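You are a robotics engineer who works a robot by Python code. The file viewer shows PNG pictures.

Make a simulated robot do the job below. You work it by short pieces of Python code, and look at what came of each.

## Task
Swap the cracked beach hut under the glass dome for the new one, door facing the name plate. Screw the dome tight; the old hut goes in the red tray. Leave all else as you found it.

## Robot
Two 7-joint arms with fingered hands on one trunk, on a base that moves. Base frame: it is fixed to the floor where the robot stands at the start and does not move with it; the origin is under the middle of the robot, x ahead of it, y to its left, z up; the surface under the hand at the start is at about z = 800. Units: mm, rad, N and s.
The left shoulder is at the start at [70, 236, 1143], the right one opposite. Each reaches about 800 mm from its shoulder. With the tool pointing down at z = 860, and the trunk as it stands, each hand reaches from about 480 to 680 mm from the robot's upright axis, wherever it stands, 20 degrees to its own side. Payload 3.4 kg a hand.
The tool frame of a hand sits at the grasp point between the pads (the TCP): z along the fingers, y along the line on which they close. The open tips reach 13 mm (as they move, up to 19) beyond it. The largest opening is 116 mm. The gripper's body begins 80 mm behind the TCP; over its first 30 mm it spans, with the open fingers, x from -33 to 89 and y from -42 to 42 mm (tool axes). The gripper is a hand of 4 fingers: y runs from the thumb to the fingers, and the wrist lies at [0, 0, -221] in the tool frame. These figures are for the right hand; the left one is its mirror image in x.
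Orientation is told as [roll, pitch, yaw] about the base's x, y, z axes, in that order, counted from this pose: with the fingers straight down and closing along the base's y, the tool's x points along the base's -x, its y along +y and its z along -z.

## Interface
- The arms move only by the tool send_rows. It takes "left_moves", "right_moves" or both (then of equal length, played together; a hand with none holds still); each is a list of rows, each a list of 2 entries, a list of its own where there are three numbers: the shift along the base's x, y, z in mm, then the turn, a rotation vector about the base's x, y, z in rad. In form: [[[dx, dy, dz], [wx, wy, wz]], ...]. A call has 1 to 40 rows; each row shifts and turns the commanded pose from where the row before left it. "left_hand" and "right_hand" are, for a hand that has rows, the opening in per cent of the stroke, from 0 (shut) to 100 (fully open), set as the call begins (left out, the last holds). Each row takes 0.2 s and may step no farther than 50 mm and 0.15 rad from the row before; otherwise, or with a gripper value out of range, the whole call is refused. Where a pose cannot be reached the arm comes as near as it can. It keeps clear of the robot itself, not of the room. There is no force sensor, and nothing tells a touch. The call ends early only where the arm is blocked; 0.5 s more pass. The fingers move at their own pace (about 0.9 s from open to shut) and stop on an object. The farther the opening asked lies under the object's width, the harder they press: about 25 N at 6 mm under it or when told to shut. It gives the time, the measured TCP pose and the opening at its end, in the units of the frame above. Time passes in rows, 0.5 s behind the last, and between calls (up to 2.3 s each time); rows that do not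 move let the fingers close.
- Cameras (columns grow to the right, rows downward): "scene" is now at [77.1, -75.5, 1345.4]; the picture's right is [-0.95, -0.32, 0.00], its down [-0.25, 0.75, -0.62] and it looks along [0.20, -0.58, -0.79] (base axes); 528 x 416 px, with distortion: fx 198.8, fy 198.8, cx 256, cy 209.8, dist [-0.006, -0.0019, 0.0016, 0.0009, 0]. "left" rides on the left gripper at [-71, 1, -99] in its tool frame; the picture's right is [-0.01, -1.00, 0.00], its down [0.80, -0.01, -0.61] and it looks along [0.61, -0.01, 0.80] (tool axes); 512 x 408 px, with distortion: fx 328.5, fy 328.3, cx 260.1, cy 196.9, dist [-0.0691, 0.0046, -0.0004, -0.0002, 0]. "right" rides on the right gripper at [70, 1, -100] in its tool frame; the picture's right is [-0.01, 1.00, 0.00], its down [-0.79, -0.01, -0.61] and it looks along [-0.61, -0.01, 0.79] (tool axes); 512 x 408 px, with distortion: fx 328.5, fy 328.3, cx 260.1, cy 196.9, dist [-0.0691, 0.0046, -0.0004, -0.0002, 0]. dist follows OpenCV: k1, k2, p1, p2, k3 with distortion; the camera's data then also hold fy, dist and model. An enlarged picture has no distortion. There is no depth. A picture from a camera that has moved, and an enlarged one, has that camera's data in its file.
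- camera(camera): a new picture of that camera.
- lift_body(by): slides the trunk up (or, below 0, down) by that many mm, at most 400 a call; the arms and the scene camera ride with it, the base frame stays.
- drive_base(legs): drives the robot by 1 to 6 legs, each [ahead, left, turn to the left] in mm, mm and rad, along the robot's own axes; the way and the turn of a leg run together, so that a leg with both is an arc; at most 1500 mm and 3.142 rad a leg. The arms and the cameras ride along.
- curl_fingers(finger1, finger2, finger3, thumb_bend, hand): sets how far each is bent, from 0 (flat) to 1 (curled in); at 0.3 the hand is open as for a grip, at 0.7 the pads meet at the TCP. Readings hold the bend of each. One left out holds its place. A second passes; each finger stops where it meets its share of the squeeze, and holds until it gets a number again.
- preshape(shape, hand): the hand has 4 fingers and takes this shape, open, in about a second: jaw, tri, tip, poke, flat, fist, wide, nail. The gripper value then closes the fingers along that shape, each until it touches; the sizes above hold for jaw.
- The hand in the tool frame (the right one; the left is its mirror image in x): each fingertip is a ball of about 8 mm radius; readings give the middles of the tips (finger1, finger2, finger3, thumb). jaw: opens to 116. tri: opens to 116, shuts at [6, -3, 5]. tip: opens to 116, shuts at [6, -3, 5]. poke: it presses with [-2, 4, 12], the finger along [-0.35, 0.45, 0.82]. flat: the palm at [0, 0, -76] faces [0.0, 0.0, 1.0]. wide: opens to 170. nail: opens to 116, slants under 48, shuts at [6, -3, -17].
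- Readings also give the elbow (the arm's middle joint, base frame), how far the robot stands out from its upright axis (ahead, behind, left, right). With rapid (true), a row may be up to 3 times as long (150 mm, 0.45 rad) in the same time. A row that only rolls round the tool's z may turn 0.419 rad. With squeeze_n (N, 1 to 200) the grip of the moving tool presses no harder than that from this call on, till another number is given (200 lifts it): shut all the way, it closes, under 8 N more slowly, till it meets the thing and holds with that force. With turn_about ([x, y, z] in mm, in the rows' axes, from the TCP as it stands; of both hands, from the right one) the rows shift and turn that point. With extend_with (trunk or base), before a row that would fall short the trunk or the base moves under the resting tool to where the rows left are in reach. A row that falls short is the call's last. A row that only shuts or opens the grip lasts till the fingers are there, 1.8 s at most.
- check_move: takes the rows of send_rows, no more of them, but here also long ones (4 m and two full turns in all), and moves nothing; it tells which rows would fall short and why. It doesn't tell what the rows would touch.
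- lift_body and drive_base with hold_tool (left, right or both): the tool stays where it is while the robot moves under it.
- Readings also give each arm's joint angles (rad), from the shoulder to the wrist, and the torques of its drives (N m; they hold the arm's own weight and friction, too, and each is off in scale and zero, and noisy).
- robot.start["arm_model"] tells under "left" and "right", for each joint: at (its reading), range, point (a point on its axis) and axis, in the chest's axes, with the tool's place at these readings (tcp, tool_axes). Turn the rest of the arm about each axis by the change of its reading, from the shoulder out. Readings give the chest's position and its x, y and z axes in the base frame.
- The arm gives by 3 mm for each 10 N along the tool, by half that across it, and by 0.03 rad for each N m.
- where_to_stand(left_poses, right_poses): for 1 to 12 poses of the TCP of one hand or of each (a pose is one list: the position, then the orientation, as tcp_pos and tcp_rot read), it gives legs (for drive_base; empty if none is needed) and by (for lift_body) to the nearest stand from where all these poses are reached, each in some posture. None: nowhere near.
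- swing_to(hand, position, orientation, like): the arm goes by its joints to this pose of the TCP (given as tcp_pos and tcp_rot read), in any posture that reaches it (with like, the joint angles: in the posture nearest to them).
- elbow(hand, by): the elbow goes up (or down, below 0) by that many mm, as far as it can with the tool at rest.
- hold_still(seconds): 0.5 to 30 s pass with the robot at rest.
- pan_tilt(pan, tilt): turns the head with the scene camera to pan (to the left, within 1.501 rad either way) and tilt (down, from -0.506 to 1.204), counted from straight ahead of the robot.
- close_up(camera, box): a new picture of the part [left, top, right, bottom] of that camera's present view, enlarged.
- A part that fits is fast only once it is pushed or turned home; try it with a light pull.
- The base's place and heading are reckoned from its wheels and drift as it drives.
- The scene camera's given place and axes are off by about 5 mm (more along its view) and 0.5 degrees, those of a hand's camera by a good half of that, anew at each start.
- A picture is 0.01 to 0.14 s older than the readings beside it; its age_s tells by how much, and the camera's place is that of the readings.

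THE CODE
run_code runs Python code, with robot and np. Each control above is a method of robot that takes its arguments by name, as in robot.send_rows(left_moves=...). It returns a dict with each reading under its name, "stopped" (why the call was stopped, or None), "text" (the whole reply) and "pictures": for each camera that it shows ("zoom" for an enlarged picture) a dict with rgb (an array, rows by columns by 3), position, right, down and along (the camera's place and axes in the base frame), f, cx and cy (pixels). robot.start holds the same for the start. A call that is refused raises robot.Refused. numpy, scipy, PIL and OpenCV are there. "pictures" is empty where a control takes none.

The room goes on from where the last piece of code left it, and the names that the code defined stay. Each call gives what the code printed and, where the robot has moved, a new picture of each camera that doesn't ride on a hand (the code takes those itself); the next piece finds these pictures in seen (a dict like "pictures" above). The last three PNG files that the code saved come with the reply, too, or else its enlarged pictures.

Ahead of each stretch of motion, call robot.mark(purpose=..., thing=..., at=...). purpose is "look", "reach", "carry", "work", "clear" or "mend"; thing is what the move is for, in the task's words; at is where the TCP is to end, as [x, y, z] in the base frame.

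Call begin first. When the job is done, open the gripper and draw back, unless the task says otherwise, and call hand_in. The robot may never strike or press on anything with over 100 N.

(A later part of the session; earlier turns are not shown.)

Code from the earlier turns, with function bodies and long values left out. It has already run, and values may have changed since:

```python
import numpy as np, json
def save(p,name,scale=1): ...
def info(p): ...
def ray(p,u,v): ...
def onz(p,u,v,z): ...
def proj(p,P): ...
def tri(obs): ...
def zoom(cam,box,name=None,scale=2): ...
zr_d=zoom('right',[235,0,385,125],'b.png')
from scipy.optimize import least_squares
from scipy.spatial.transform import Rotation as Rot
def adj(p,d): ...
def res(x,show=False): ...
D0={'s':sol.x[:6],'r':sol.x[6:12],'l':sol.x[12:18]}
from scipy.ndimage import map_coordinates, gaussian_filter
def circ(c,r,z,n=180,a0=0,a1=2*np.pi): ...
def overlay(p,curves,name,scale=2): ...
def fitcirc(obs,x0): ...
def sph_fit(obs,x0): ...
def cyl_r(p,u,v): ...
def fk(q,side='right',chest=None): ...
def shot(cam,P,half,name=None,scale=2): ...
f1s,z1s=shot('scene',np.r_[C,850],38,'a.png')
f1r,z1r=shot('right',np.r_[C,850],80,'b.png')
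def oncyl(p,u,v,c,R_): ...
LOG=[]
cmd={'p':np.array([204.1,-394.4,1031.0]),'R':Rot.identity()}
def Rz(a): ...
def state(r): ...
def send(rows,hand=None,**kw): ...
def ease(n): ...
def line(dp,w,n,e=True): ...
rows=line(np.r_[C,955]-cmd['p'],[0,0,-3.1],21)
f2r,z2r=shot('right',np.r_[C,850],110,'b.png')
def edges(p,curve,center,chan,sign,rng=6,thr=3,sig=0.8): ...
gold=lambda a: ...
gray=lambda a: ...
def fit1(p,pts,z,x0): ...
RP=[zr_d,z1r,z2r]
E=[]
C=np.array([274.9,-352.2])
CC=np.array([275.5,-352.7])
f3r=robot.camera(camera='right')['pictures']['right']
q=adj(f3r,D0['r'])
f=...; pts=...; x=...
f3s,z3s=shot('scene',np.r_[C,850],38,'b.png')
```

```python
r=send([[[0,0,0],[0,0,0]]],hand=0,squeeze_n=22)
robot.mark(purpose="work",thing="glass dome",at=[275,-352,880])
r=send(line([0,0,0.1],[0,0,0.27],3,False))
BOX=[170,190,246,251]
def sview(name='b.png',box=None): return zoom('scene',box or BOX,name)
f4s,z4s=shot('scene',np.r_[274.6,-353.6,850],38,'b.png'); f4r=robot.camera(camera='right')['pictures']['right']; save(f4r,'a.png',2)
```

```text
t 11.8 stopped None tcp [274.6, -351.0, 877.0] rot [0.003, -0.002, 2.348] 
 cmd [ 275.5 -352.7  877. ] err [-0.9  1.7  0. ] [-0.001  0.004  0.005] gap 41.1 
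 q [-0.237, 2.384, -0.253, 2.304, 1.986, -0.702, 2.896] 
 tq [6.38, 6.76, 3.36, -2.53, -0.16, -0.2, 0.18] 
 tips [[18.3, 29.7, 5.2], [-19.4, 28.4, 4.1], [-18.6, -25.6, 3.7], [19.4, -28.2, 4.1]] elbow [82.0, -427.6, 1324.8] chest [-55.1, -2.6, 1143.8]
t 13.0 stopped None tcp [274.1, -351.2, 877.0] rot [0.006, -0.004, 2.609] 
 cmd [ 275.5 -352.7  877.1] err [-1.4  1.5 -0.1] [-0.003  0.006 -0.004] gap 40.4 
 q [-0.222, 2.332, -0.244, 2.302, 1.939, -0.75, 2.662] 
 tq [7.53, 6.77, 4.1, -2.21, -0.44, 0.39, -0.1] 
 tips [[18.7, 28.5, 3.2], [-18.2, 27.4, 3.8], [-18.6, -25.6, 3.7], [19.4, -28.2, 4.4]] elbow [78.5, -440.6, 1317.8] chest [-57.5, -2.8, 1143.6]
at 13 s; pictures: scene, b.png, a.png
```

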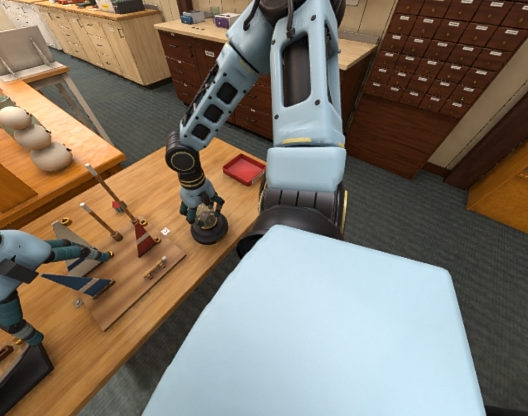

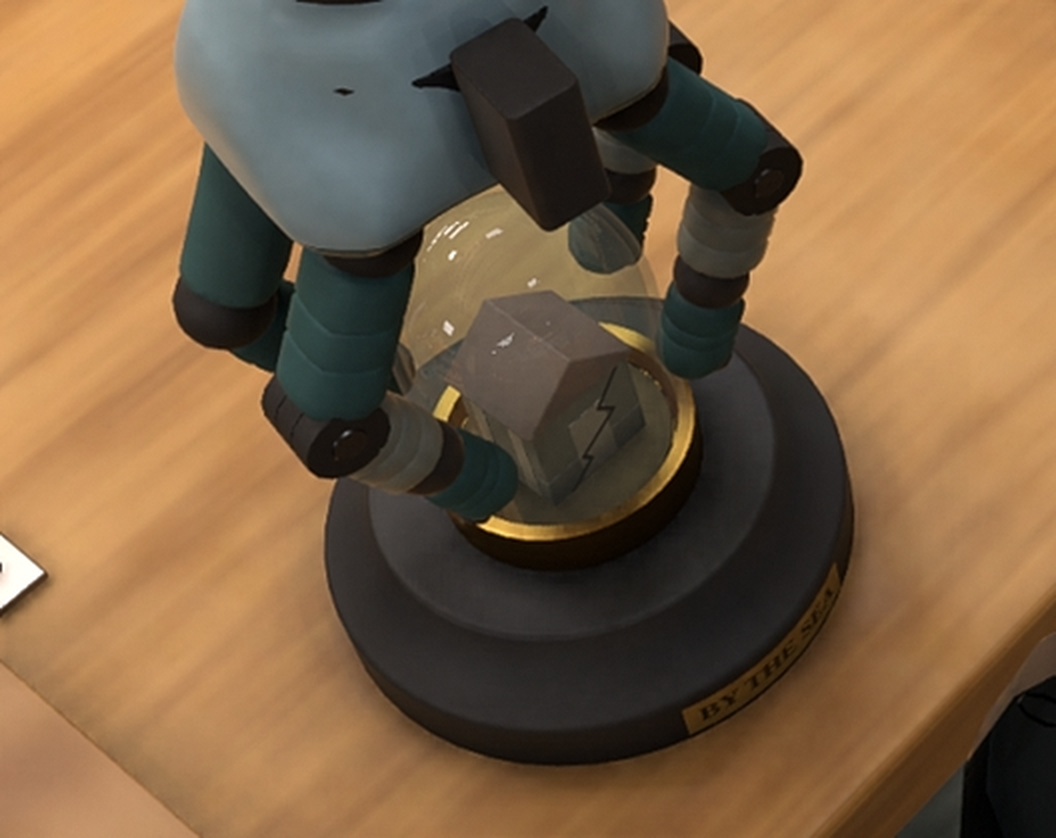

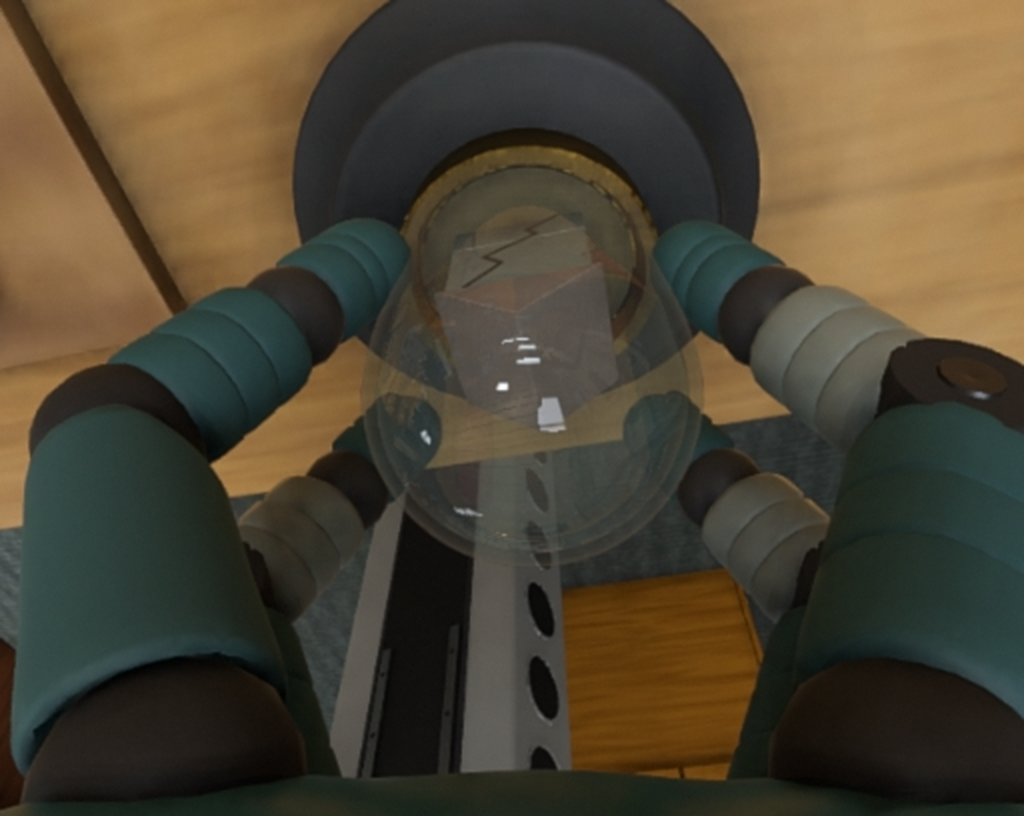

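```python
def ring_rel(p,c0,zr=845,zs=831,show=None):
    # fit the step (fixed size) for the camera's place, and the ring (fixed size) for its height and centre
    q=adj(p,D0['r']); out=[]
    for R_,z,ch,thr in ((45.1,zs,gray,1.5),(29.15,zr,gold,6)):
        x=np.r_[c0,R_]
        for it in range(3):
            pts=edges(q,circ(x[:2],x[2],z,160),np.r_[x[:2],z],ch,-1,rng=[10,4,3][it],thr=thr); x,f=fit1(q,pts,z,x)
        o=np.array(q['position']); k=R_/x[2]; P=o+(np.r_[x[:2],z]-o)*k; out.append(P); 
        print(' R',R_,'centre',P.round(2),'n',(abs(f)<.2).sum(),len(pts))
    print(' ring-step',(out[1]-out[0]).round(2)); return out
zr4=zoom('right',[140,0,390,200]); ring_rel(zr4,C)
r=send(line([0,0,1.4],[0,0,2.8],19,False))
zr5=zoom('right',[140,0,390,200],'a.png'); ring_rel(zr5,C); z5s=zoom('scene',[170,192,246,253],'b.png')
```

```text
R 45.1 centre [ 275.07 -349.9   830.11] n 65 86
 R 29.15 centre [ 274.74 -350.24  844.54] n 77 80
 ring-step [-0.33 -0.33 14.43]
t 17.4 stopped None tcp [276.3, -352.3, 877.8] rot [0.002, -0.003, -0.875] 
 cmd [ 275.5 -352.7  878.5] err [ 0.8  0.4 -0.7] [-0.001 -0.003 -0.005] gap 40.9 
 q [-0.07, 2.035, -0.264, 2.306, 1.717, -1.019, -0.045] 
 tq [4.75, 6.52, 4.91, 0.71, 0.74, 0.23, 0.03] 
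 tips [[18.7, 28.5, 3.2], [-18.2, 27.4, 3.8], [-18.6, -25.6, 3.7], [19.0, -28.6, 3.6]] elbow [44.6, -485.8, 1255.2] chest [-56.8, -3.2, 1142.7]
 R 45.1 centre [ 274.46 -352.3   831.64] n 68 106
 R 29.15 centre [ 274.19 -352.46  846.62] n 91 94
 ring-step [-0.26 -0.17 14.98]
at 17 s; pictures: scene, a.png, b.png
```

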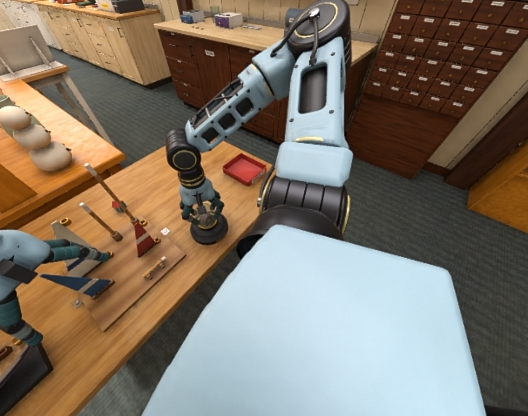

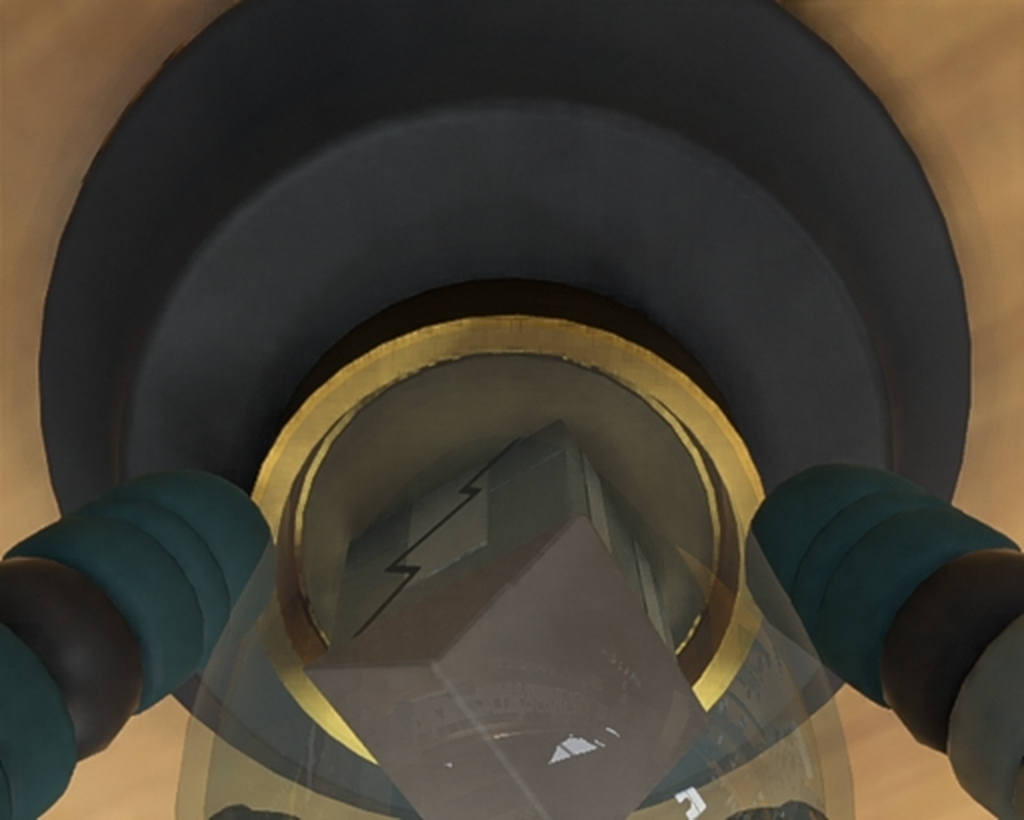

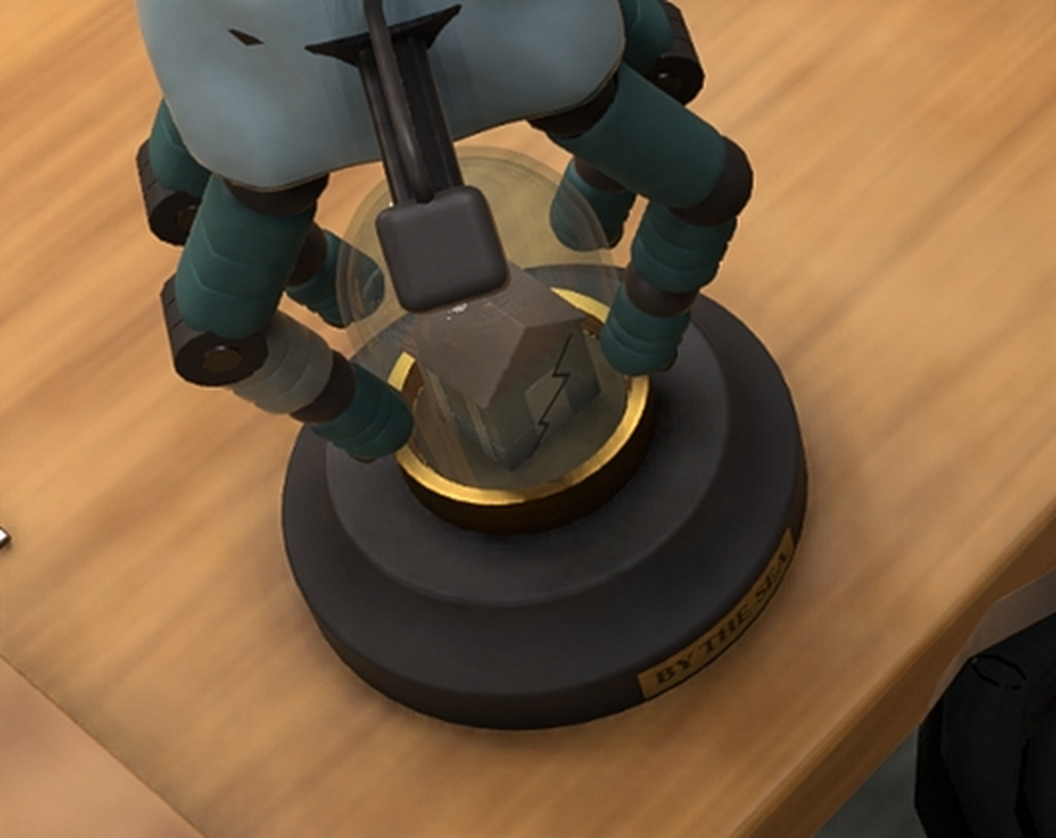

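```python
def ring_h(p,dz0=14,verbose=True):
    q=adj(p,D0['s']); x=np.r_[C,45.1]; zs=831
    for it in range(3):
        pts=edges(q,circ(x[:2],x[2],zs,200),np.r_[x[:2],zs],gray,-1,rng=[8,4,3][it],thr=1.5); x,f=fit1(q,pts,zs,x)
    c=x[:2]; z=zs+dz0; y=np.r_[c,29.2]
    for it in range(3):
        pts=edges(q,circ(y[:2],y[2],z,200),np.r_[y[:2],z],gold,-1,rng=[8,4,3][it],thr=20); y,g=fit1(q,pts,z,y)
    o=q['position']; d=np.r_[y[:2],z]-o; t=np.dot(c-o[:2],d[:2])/np.dot(d[:2],d[:2]); P=o+t*d
    print('step',x.round(2),(abs(f)<.2).sum(),'ring',y.round(2),(abs(g)<.2).sum(),'height over step',(P[2]-zs).round(2),'side',np.linalg.norm(P[:2]-c).round(2)); return P[2]-zs
for p in (z1s,z3s,z4s,z5s): ring_h(p)
```

```text
step [ 274.71 -353.49   45.21] 136 ring [ 274.33 -353.21   29.5 ] 155 height over step 13.4 side 0.1
step [ 274.83 -353.34   45.23] 95 ring [ 274.53 -353.17   29.48] 142 height over step 13.57 side 0.11
step [ 274.55 -353.15   45.25] 75 ring [ 274.53 -353.2    29.45] 74 height over step 14.04 side 0.05
step [ 275.08 -352.57   45.2 ] 83 ring [ 275.37 -352.94   29.54] 85 height over step 14.62 side 0.03
at 17 s; pictures: none, as the robot has not moved
```

```python
r=send(line([0,0,1.4],[0,0,2.36],16,False)+line([0,0,2.6],[0,0,0.36],3,False))
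z6s=zoom('scene',[170,192,246,253],'b.png'); ring_h(z6s,17)
zr6=zoom('right',[140,0,390,200],'a.png'); ring_rel(zr6,C,zr=849)
```

```text
t 21.9 stopped None tcp [276.5, -352.5, 881.5] rot [0.007, -0.003, 1.848] 
 cmd [ 275.5 -352.7  882.5] err [ 1.   0.2 -1. ] [ 0.001  0.008 -0.002] gap 41.0 
 q [0.01, 1.918, -0.29, 2.3, 1.662, -1.141, -2.761] 
 tq [8.46, 10.05, 7.25, -0.89, -0.02, -0.03, 0.06] 
 tips [[18.7, 28.5, 3.2], [-18.2, 27.4, 3.8], [-18.6, -25.6, 3.7], [19.0, -28.6, 3.6]] elbow [37.6, -495.0, 1229.3] chest [-56.0, -2.5, 1143.8]
step [ 275.29 -355.45   45.32] 86 ring [ 274.67 -354.85   29.44] 91 height over step 15.87 side 0.06
 R 45.1 centre [ 277.45 -352.69  831.51] n 66 83
 R 29.15 centre [ 277.21 -352.95  846.95] n 67 69
 ring-step [-0.25 -0.26 15.44]
at 22 s; pictures: scene, b.png, a.png
```

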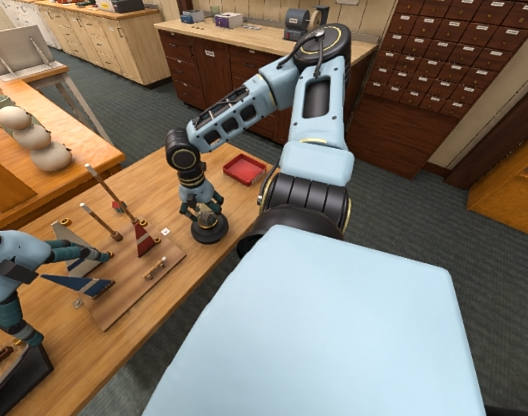

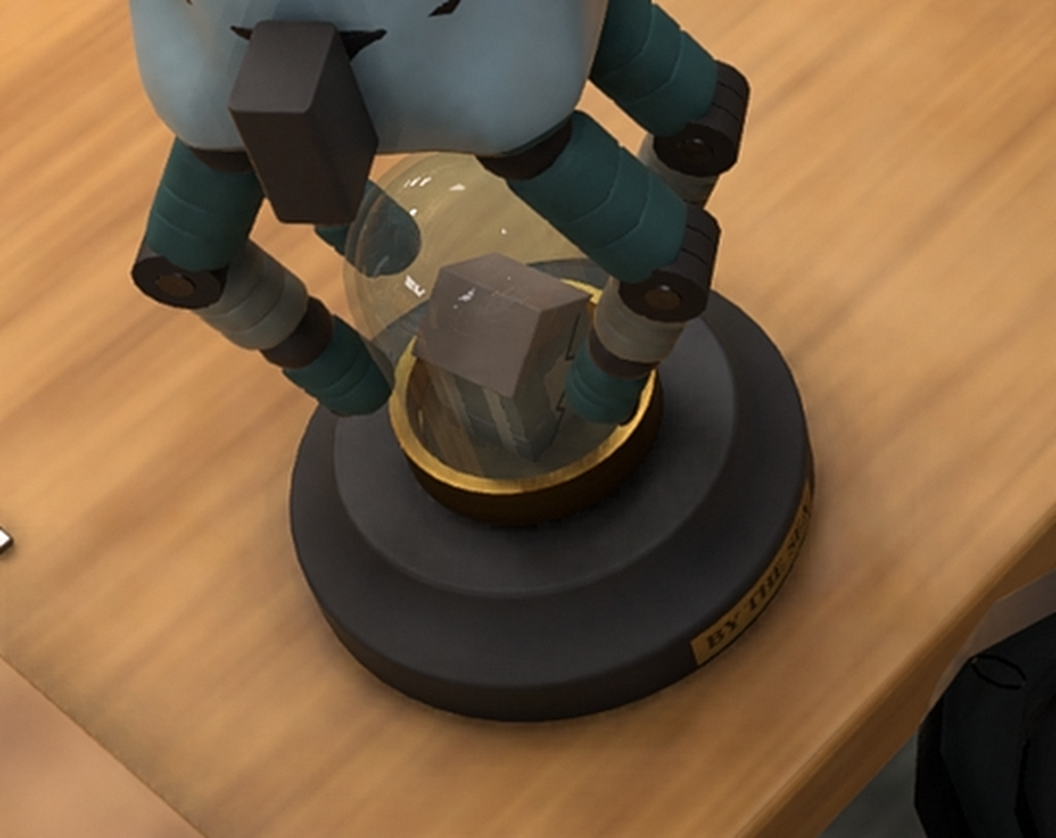

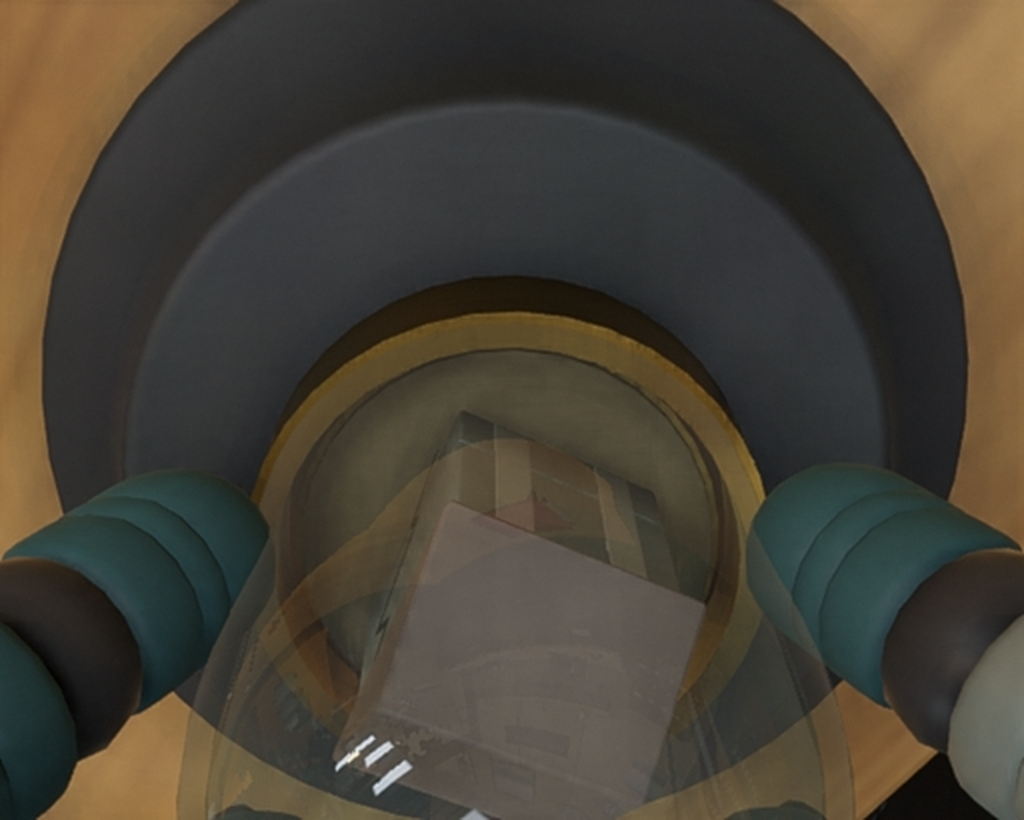

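```python
def plate_angle(p,uv,z=814):
    q=adj(p,D0['s']); x=np.r_[C,45.1]
    for it in range(3):
        pts=edges(q,circ(x[:2],x[2],831,200),np.r_[x[:2],831],gray,-1,rng=[8,4,3][it],thr=1.5); x,f=fit1(q,pts,831,x)
    P=onz(q,uv[0]/2,uv[1]/2,z); return (np.degrees(np.arctan2(*(P[:2]-x[:2])[::-1]))%360).round(1),np.linalg.norm(P[:2]-x[:2]).round(1),x.round(1)
print(plate_angle(z1s,(693,700)),plate_angle(z5s,(639,675)),plate_angle(z6s,(692,641)))
```

```text
(np.float64(136.5), np.float64(61.5), array([ 274.7, -353.5,   45.2])) (np.float64(137.1), np.float64(61.4), array([ 275.1, -352.6,   45.2])) (np.float64(147.8), np.float64(61.2), array([ 275.3, -355.5,   45.3]))
at 22 s; pictures: none, as the robot has not moved
```

```python
robot.mark(purpose="mend",thing="base of the glass dome",at=[275,-352,879])
r=send(line([0,0,0],[0,0,-0.19],2,False)+line([0,0,-3.2],[0,0,0],2,False))
z7s=zoom('scene',[170,192,246,253],'b.png'); ring_h(z7s,16)
```

```text
t 23.4 stopped None tcp [275.1, -352.6, 880.3] rot [0.002, 0.0, 1.662] 
 cmd [ 275.5 -352.7  879.3] err [-0.4  0.1  1. ] [-0.     0.002  0.002] gap 41.1 
 q [0.009, 1.918, -0.293, 2.306, 1.653, -1.133, -2.567] 
 tq [6.46, 8.53, 5.56, -0.1, 0.31, 0.05, 0.09] 
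 tips [[18.7, 28.5, 3.2], [-18.2, 27.4, 3.8], [-18.6, -25.6, 3.7], [19.0, -28.6, 3.6]] elbow [37.9, -500.2, 1227.6] chest [-56.3, -2.2, 1143.9]
step [ 274.29 -354.65   45.25] 77 ring [ 274.1  -354.58   29.4 ] 94 height over step 15.76 side 0.1
at 23 s; pictures: scene, b.png
```

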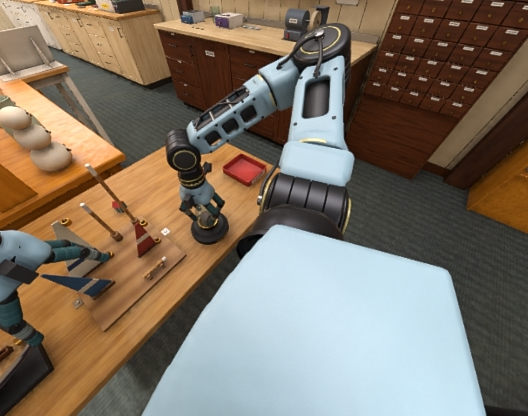

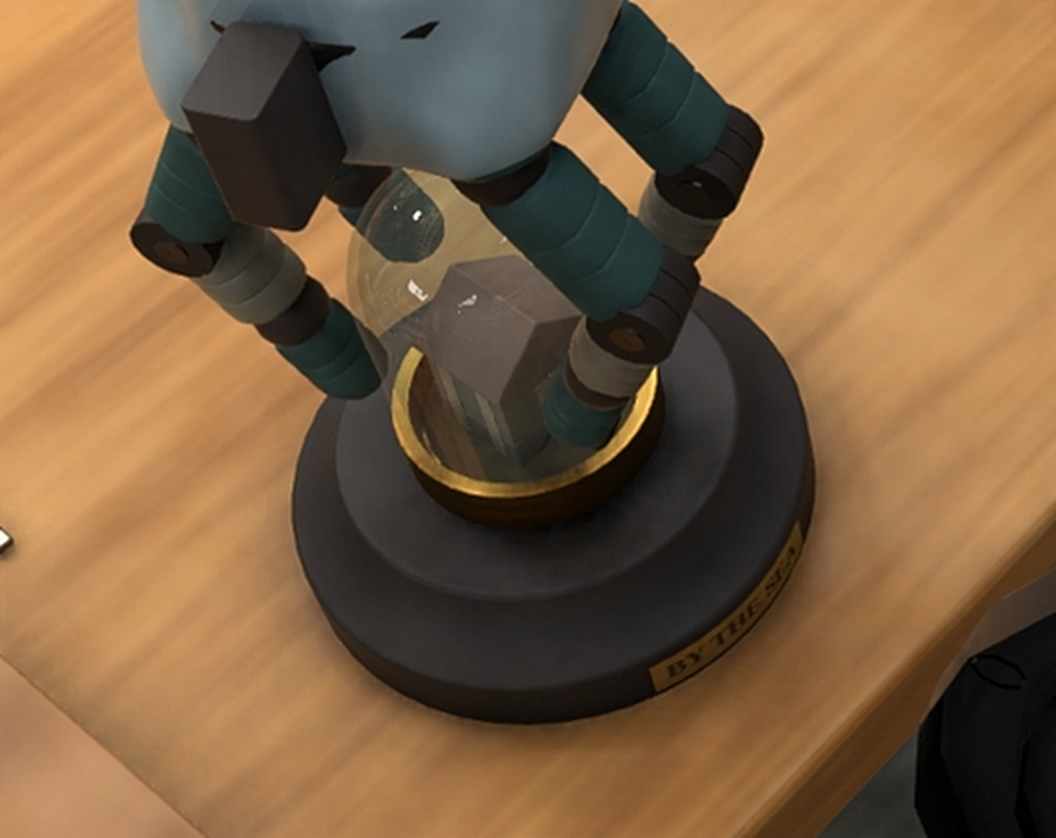

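```python
robot.mark(purpose="work",thing="glass dome",at=[275,-353,880])
r=send([[[0,0,0],[0,0,0]]],hand=56)
r=send(line([0,0,0],[0,0,-5.33],13,False))
zr8=zoom('right',[140,0,390,200],'a.png'); ring_rel(zr8,C,zr=847); print(zr8['position'])
z8s=zoom('scene',[170,192,246,253],'b.png'); ring_h(z8s,16)
```

```text
t 24.5 stopped None tcp [275.4, -351.5, 880.3] rot [0.001, 0.0, 1.662] 
 cmd [ 275.5 -352.7  879.3] err [-0.1  1.2  1. ] [-0.     0.001  0.002] gap 65.5 
 q [0.012, 1.92, -0.295, 2.306, 1.656, -1.134, -2.569] 
 tq [5.53, 8.3, 4.8, -0.45, -0.08, -0.01, 0.11] 
 tips [[18.8, 41.5, 5.4], [-19.0, 41.2, 4.3], [-18.2, -39.9, 4.6], [19.0, -41.1, 3.8]] elbow [38.3, -495.7, 1231.2] chest [-56.8, -1.5, 1144.5]
t 27.8 stopped None tcp [274.9, -351.2, 880.6] rot [-0.003, -0.005, 2.61] 
 cmd [ 275.5 -352.7  879.3] err [-0.6  1.5  1.3] [ 0.005  0.003 -0.003] gap 65.3 
 q [-0.211, 2.342, -0.255, 2.3, 1.958, -0.74, 2.642] 
 tq [6.41, 7.35, 3.16, -1.34, 0.0, -0.04, 0.11] 
 tips [[18.8, 41.5, 5.4], [-19.1, 41.5, 4.6], [-18.9, -41.2, 4.7], [19.0, -41.1, 3.8]] elbow [79.0, -439.7, 1320.9] chest [-56.6, -1.3, 1144.5]
 R 45.1 centre [ 276.85 -351.52  831.54] n 69 96
 R 29.15 centre [ 276.58 -351.78  847.38] n 107 108
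 ring-step [-0.27 -0.26 15.84]
[ 336.2 -387.2  979.3]
step [ 274.54 -354.73   45.46] 97 ring [ 274.16 -354.73   29.43] 110 height over step 15.67 side 0.29
at 28 s; pictures: scene, a.png, b.png
```

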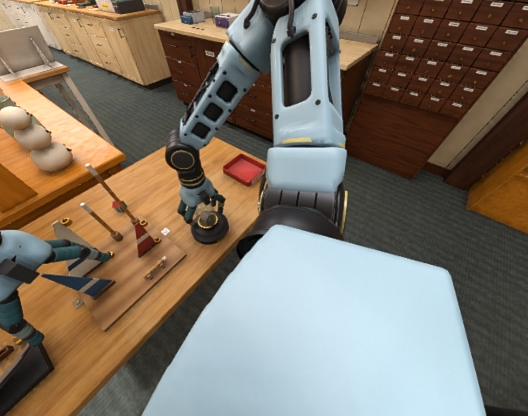

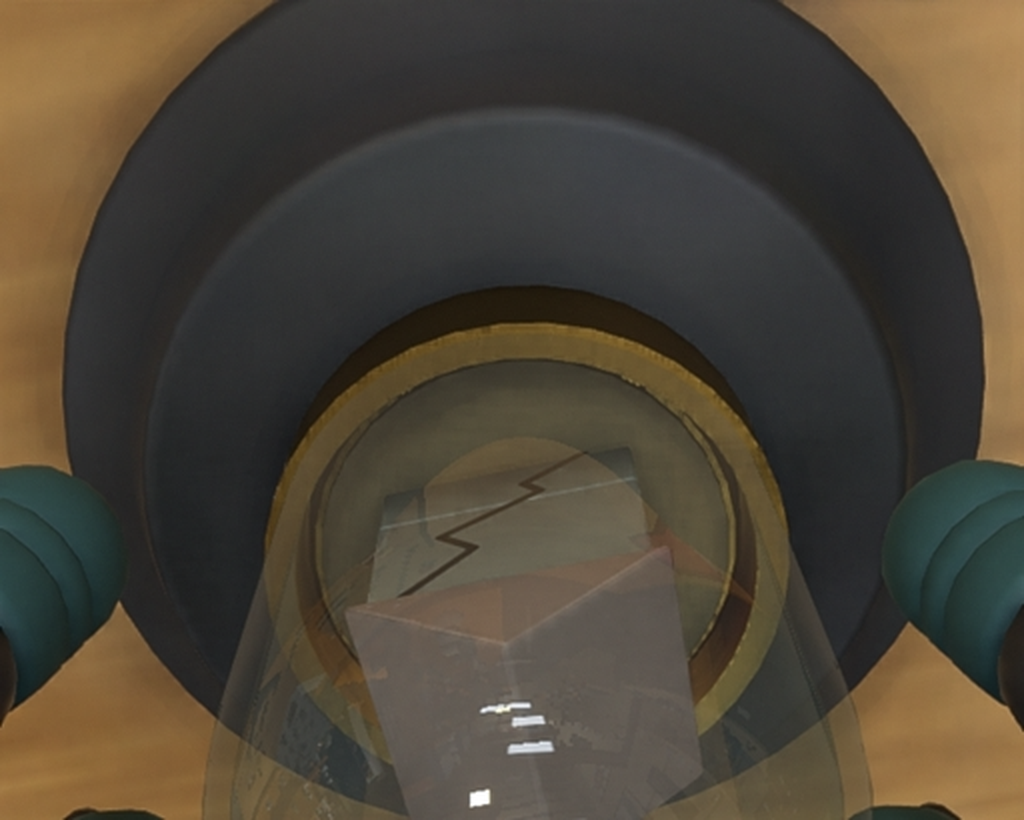

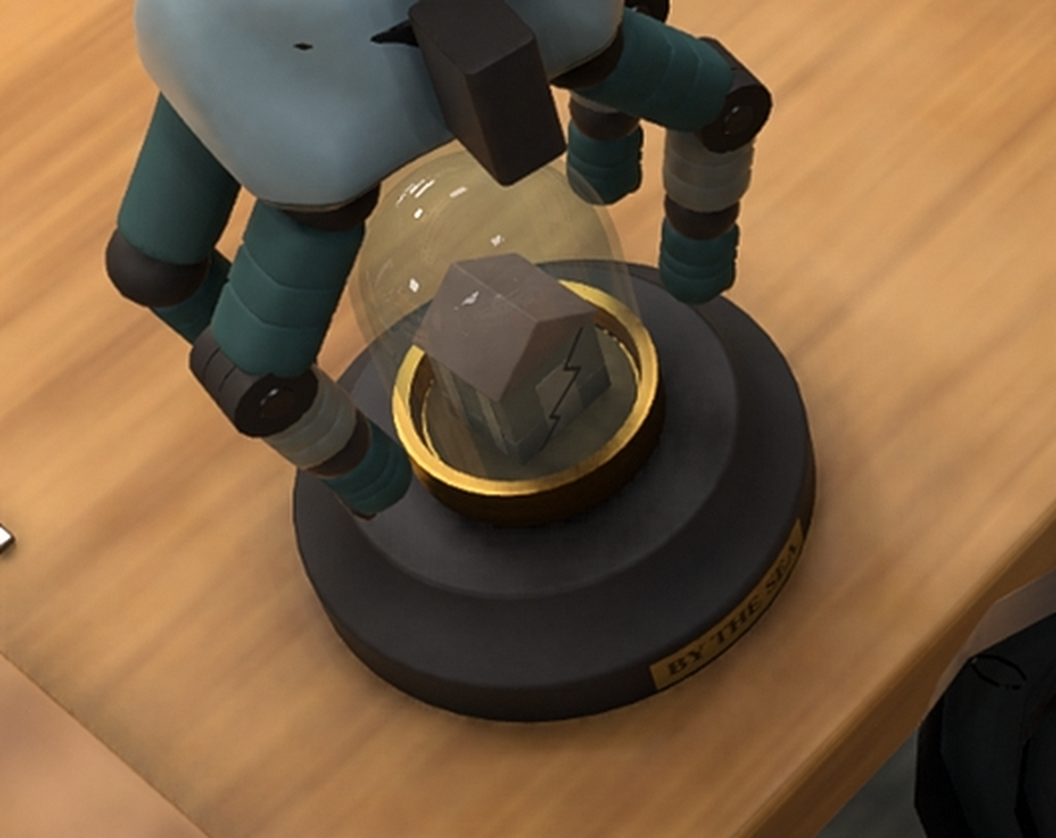

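```python
r=send(line([-1.4,-1.5,-0.5],[0,0,-0.24],2,False))
r=send([[[0,0,0],[0,0,0]]],hand=0,squeeze_n=22)
r=send(line([0,0,2.3],[0,0,2.8],19,False))
z9s=zoom('scene',[170,192,246,253],'b.png'); ring_h(z9s,17)
zr9=zoom('right',[140,0,390,200],'a.png'); ring_rel(zr9,C,zr=848)
```

```text
t 28.7 stopped None tcp [272.8, -352.7, 879.5] rot [0.001, 0.001, 2.374] 
 cmd [ 274.1 -354.2  878.8] err [-1.3  1.5  0.7] [-0.001 -0.     0.001] gap 65.3 
 q [-0.218, 2.382, -0.269, 2.309, 1.986, -0.703, 2.861] 
 tq [6.58, 7.15, 3.4, -1.91, -0.01, -0.09, 0.11] 
 tips [[18.8, 41.5, 5.4], [-19.1, 41.5, 4.6], [-18.9, -41.2, 4.7], [19.0, -41.1, 3.8]] elbow [79.6, -428.4, 1324.6] chest [-56.7, -1.1, 1144.5]
t 30.3 stopped None tcp [273.3, -352.8, 879.3] rot [0.001, 0.001, 2.374] 
 cmd [ 274.1 -354.2  878.8] err [-0.8  1.4  0.5] [-0.001 -0.     0.001] gap 40.3 
 q [-0.22, 2.382, -0.269, 2.309, 1.986, -0.703, 2.861] 
 tq [6.0, 6.91, 3.24, -1.93, -0.12, -0.17, 0.07] 
 tips [[19.2, 28.2, 3.8], [-19.2, 25.9, 3.4], [-18.7, -26.7, 4.6], [20.3, -28.7, 4.8]] elbow [80.7, -429.0, 1325.5] chest [-56.5, -1.1, 1144.4]
t 34.8 stopped None tcp [276.5, -354.2, 880.6] rot [0.002, -0.003, -1.11] 
 cmd [ 274.1 -354.2  881.1] err [ 2.4 -0.  -0.5] [-0.002 -0.003  0.   ] gap 40.1 
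 q [-0.054, 2.046, -0.278, 2.306, 1.73, -1.016, 0.175] 
 tq [5.44, 8.15, 4.11, -0.16, 0.33, -0.8, 0.03] 
 tips [[19.2, 28.2, 3.8], [-19.2, 25.9, 3.4], [-19.3, -25.8, 5.0], [18.8, -27.9, 4.2]] elbow [44.8, -483.4, 1261.2] chest [-54.7, -2.7, 1143.1]
step [ 274.54 -353.49   45.29] 78 ring [ 274.32 -353.37   29.44] 91 height over step 16.69 side 0.08
 R 45.1 centre [ 273.57 -352.83  831.29] n 78 95
 R 29.15 centre [ 273.68 -353.22  847.62] n 98 104
 ring-step [ 0.11 -0.39 16.33]
at 35 s; pictures: scene, b.png, a.png
```

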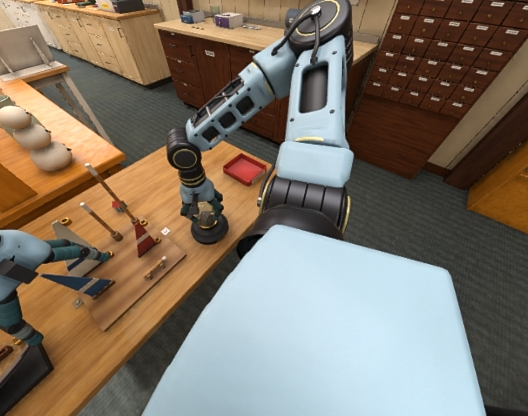

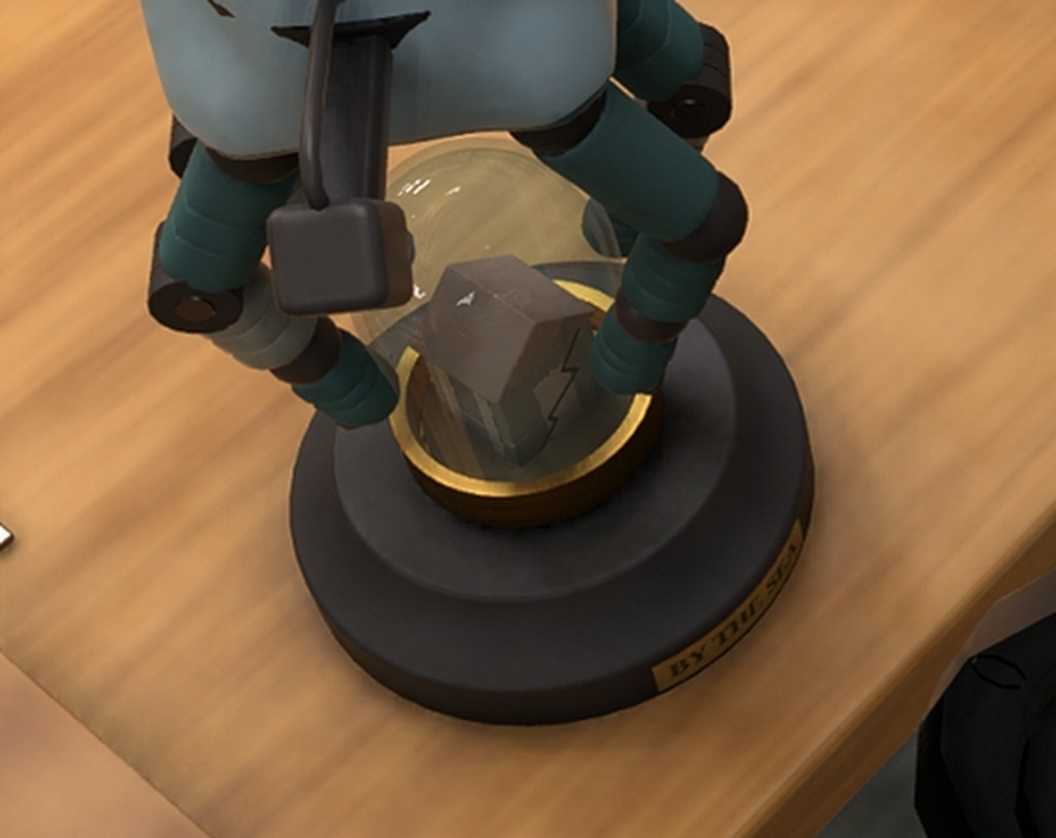

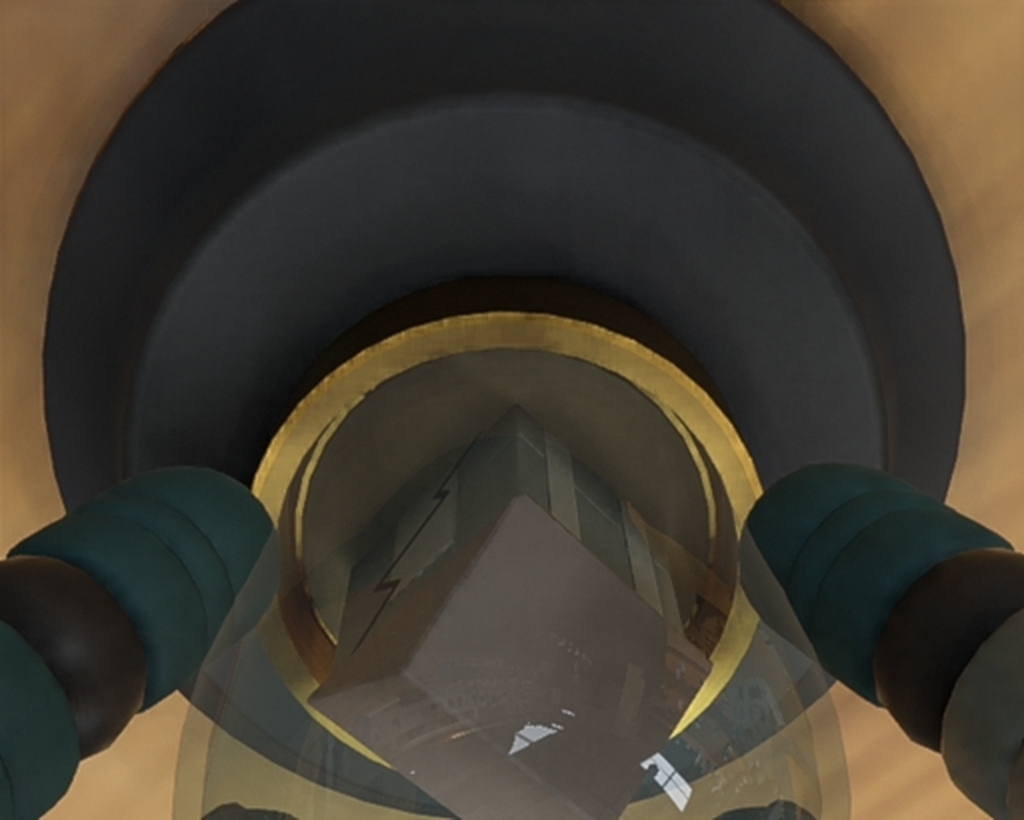

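```python
r=send(line([0,0,1.2],[0,0,2.9],20,False)+line([0,0,1.5],[0,0,0],1,False))
z10s=zoom('scene',[170,192,246,253],'b.png'); ring_h(z10s,19)
zr10=zoom('right',[140,0,390,200],'a.png'); ring_rel(zr10,C,zr=850)
```

```text
t 39.7 stopped None tcp [274.7, -353.4, 883.2] rot [0.003, 0.001, 1.788] 
 cmd [ 274.1 -354.2  883.8] err [ 0.6  0.8 -0.6] [-0.002  0.003 -0.002] gap 40.1 
 q [0.059, 1.918, -0.33, 2.313, 1.66, -1.147, -2.704] 
 tq [7.05, 9.91, 7.16, -0.47, -0.02, -0.1, 0.1] 
 tips [[19.2, 28.2, 3.8], [-19.2, 25.9, 3.4], [-19.3, -25.8, 5.0], [18.8, -27.9, 4.2]] elbow [34.5, -498.3, 1228.0] chest [-55.2, -2.1, 1142.1]
step [ 273.82 -356.28   45.31] 68 ring [ 273.05 -355.7    29.4 ] 107 height over step 17.77 side 0.19
 R 45.1 centre [ 275.53 -354.61  831.36] n 62 87
 R 29.15 centre [ 275.2  -354.85  848.77] n 63 64
 ring-step [-0.32 -0.24 17.42]
at 40 s; pictures: scene, b.png, a.png
```

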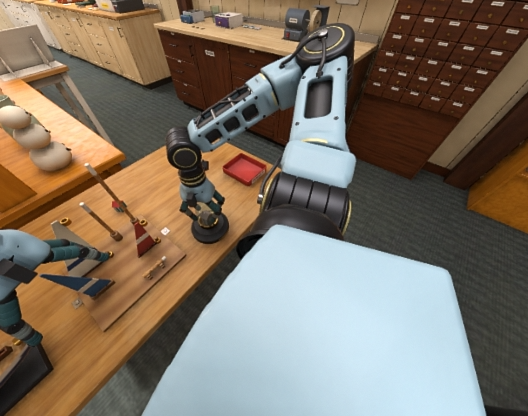

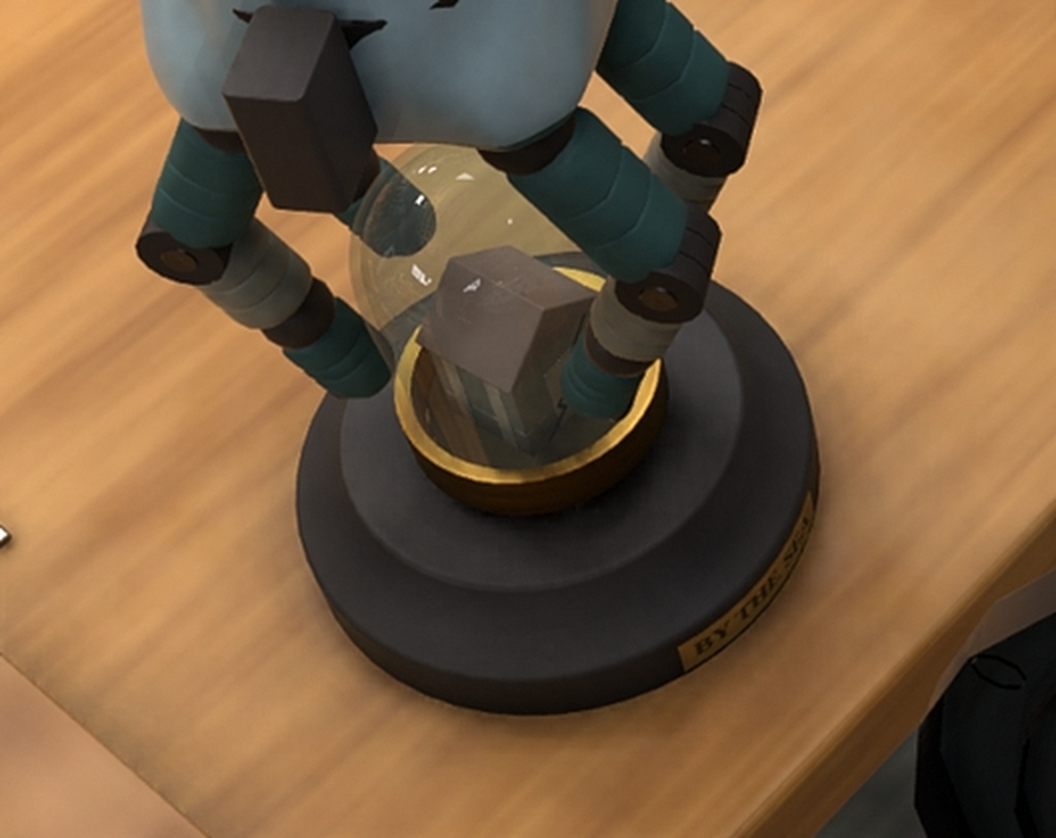

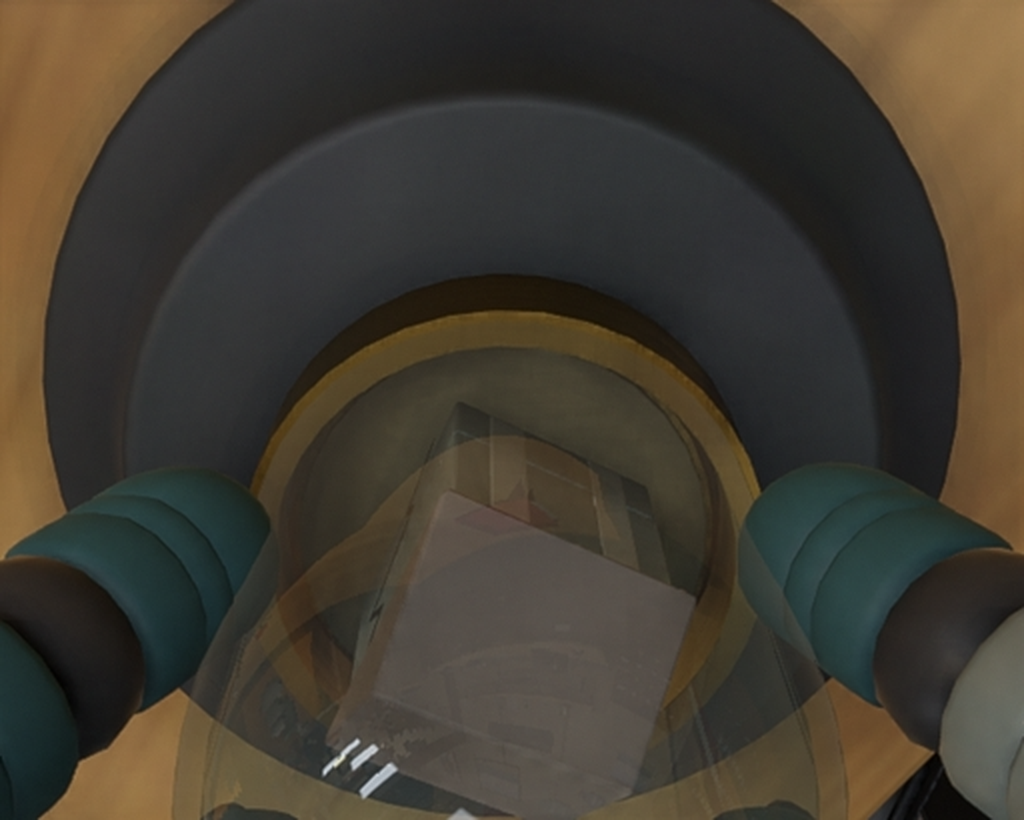

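```python
print(plate_angle(z10s,(678,647)))
r=send(line([0,0,-2.8],[0,0,0],1,False))
r=send([[[0,0,0],[0,0,0]]],hand=56)
r=send(line([0,0,0],[0,0,-5.33],13,False)+line([1.3,-1.5,-0.5],[0,0,-0.29],2,False))
zr11=zoom('right',[140,0,390,200],'a.png'); ring_rel(zr11,C,zr=849); print(zr11['position'])
z11s=zoom('scene',[170,192,246,253],'b.png'); ring_h(z11s,18)
```

```text
(np.float64(143.0), np.float64(60.8), array([ 273.8, -356.3,   45.3]))
t 40.6 stopped None tcp [274.9, -353.2, 882.8] rot [0.002, 0.0, 1.785] 
 cmd [ 274.1 -354.2  881. ] err [0.8 1.  1.8] [-0.     0.002 -0.005] gap 40.1 
 q [0.047, 1.909, -0.316, 2.307, 1.653, -1.155, -2.7] 
 tq [5.9, 7.5, 6.03, 0.0, 0.21, 0.54, 0.1] 
 tips [[19.2, 28.2, 3.8], [-19.2, 25.9, 3.4], [-19.3, -25.8, 5.0], [18.8, -27.9, 4.2]] elbow [31.8, -495.5, 1226.7] chest [-56.7, -1.5, 1142.6]
t 41.7 stopped None tcp [274.2, -352.2, 883.6] rot [0.0, 0.0, 1.785] 
 cmd [ 274.1 -354.2  881. ] err [0.1 2.  2.6] [ 0.     0.    -0.005] gap 64.9 
 q [0.051, 1.911, -0.319, 2.309, 1.655, -1.154, -2.7] 
 tq [5.64, 8.89, 4.79, -0.55, -0.09, -0.04, 0.07] 
 tips [[19.3, 40.6, 5.3], [-18.3, 40.8, 5.4], [-18.9, -40.5, 5.1], [17.8, -41.2, 4.0]] elbow [31.8, -495.5, 1226.7] chest [-57.5, -0.8, 1142.3]
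t 45.3 stopped None tcp [276.0, -354.7, 883.2] rot [0.006, 0.002, 2.45] 
 cmd [ 275.4 -355.7  880.5] err [0.6 1.  2.7] [-0.006  0.002 -0.003] gap 64.8 
 q [-0.199, 2.344, -0.257, 2.299, 1.96, -0.754, 2.798] 
 tq [5.94, 7.42, 3.38, -1.5, -0.11, 0.05, 0.13] 
 tips [[19.3, 40.6, 5.3], [-18.3, 40.8, 5.4], [-18.9, -40.5, 5.1], [17.8, -41.2, 4.0]] elbow [76.0, -439.8, 1318.4] chest [-56.2, -2.7, 1144.7]
 R 45.1 centre [ 275.88 -354.87  831.16] n 77 105
 R 29.15 centre [ 275.58 -355.08  848.68] n 98 98
 ring-step [-0.3  -0.21 17.52]
[ 329.3 -399.7  981.9]
step [ 273.82 -356.1    45.38] 81 ring [ 273.47 -355.95   29.45] 135 height over step 17.55 side 0.16
at 45 s; pictures: scene, a.png, b.png
```

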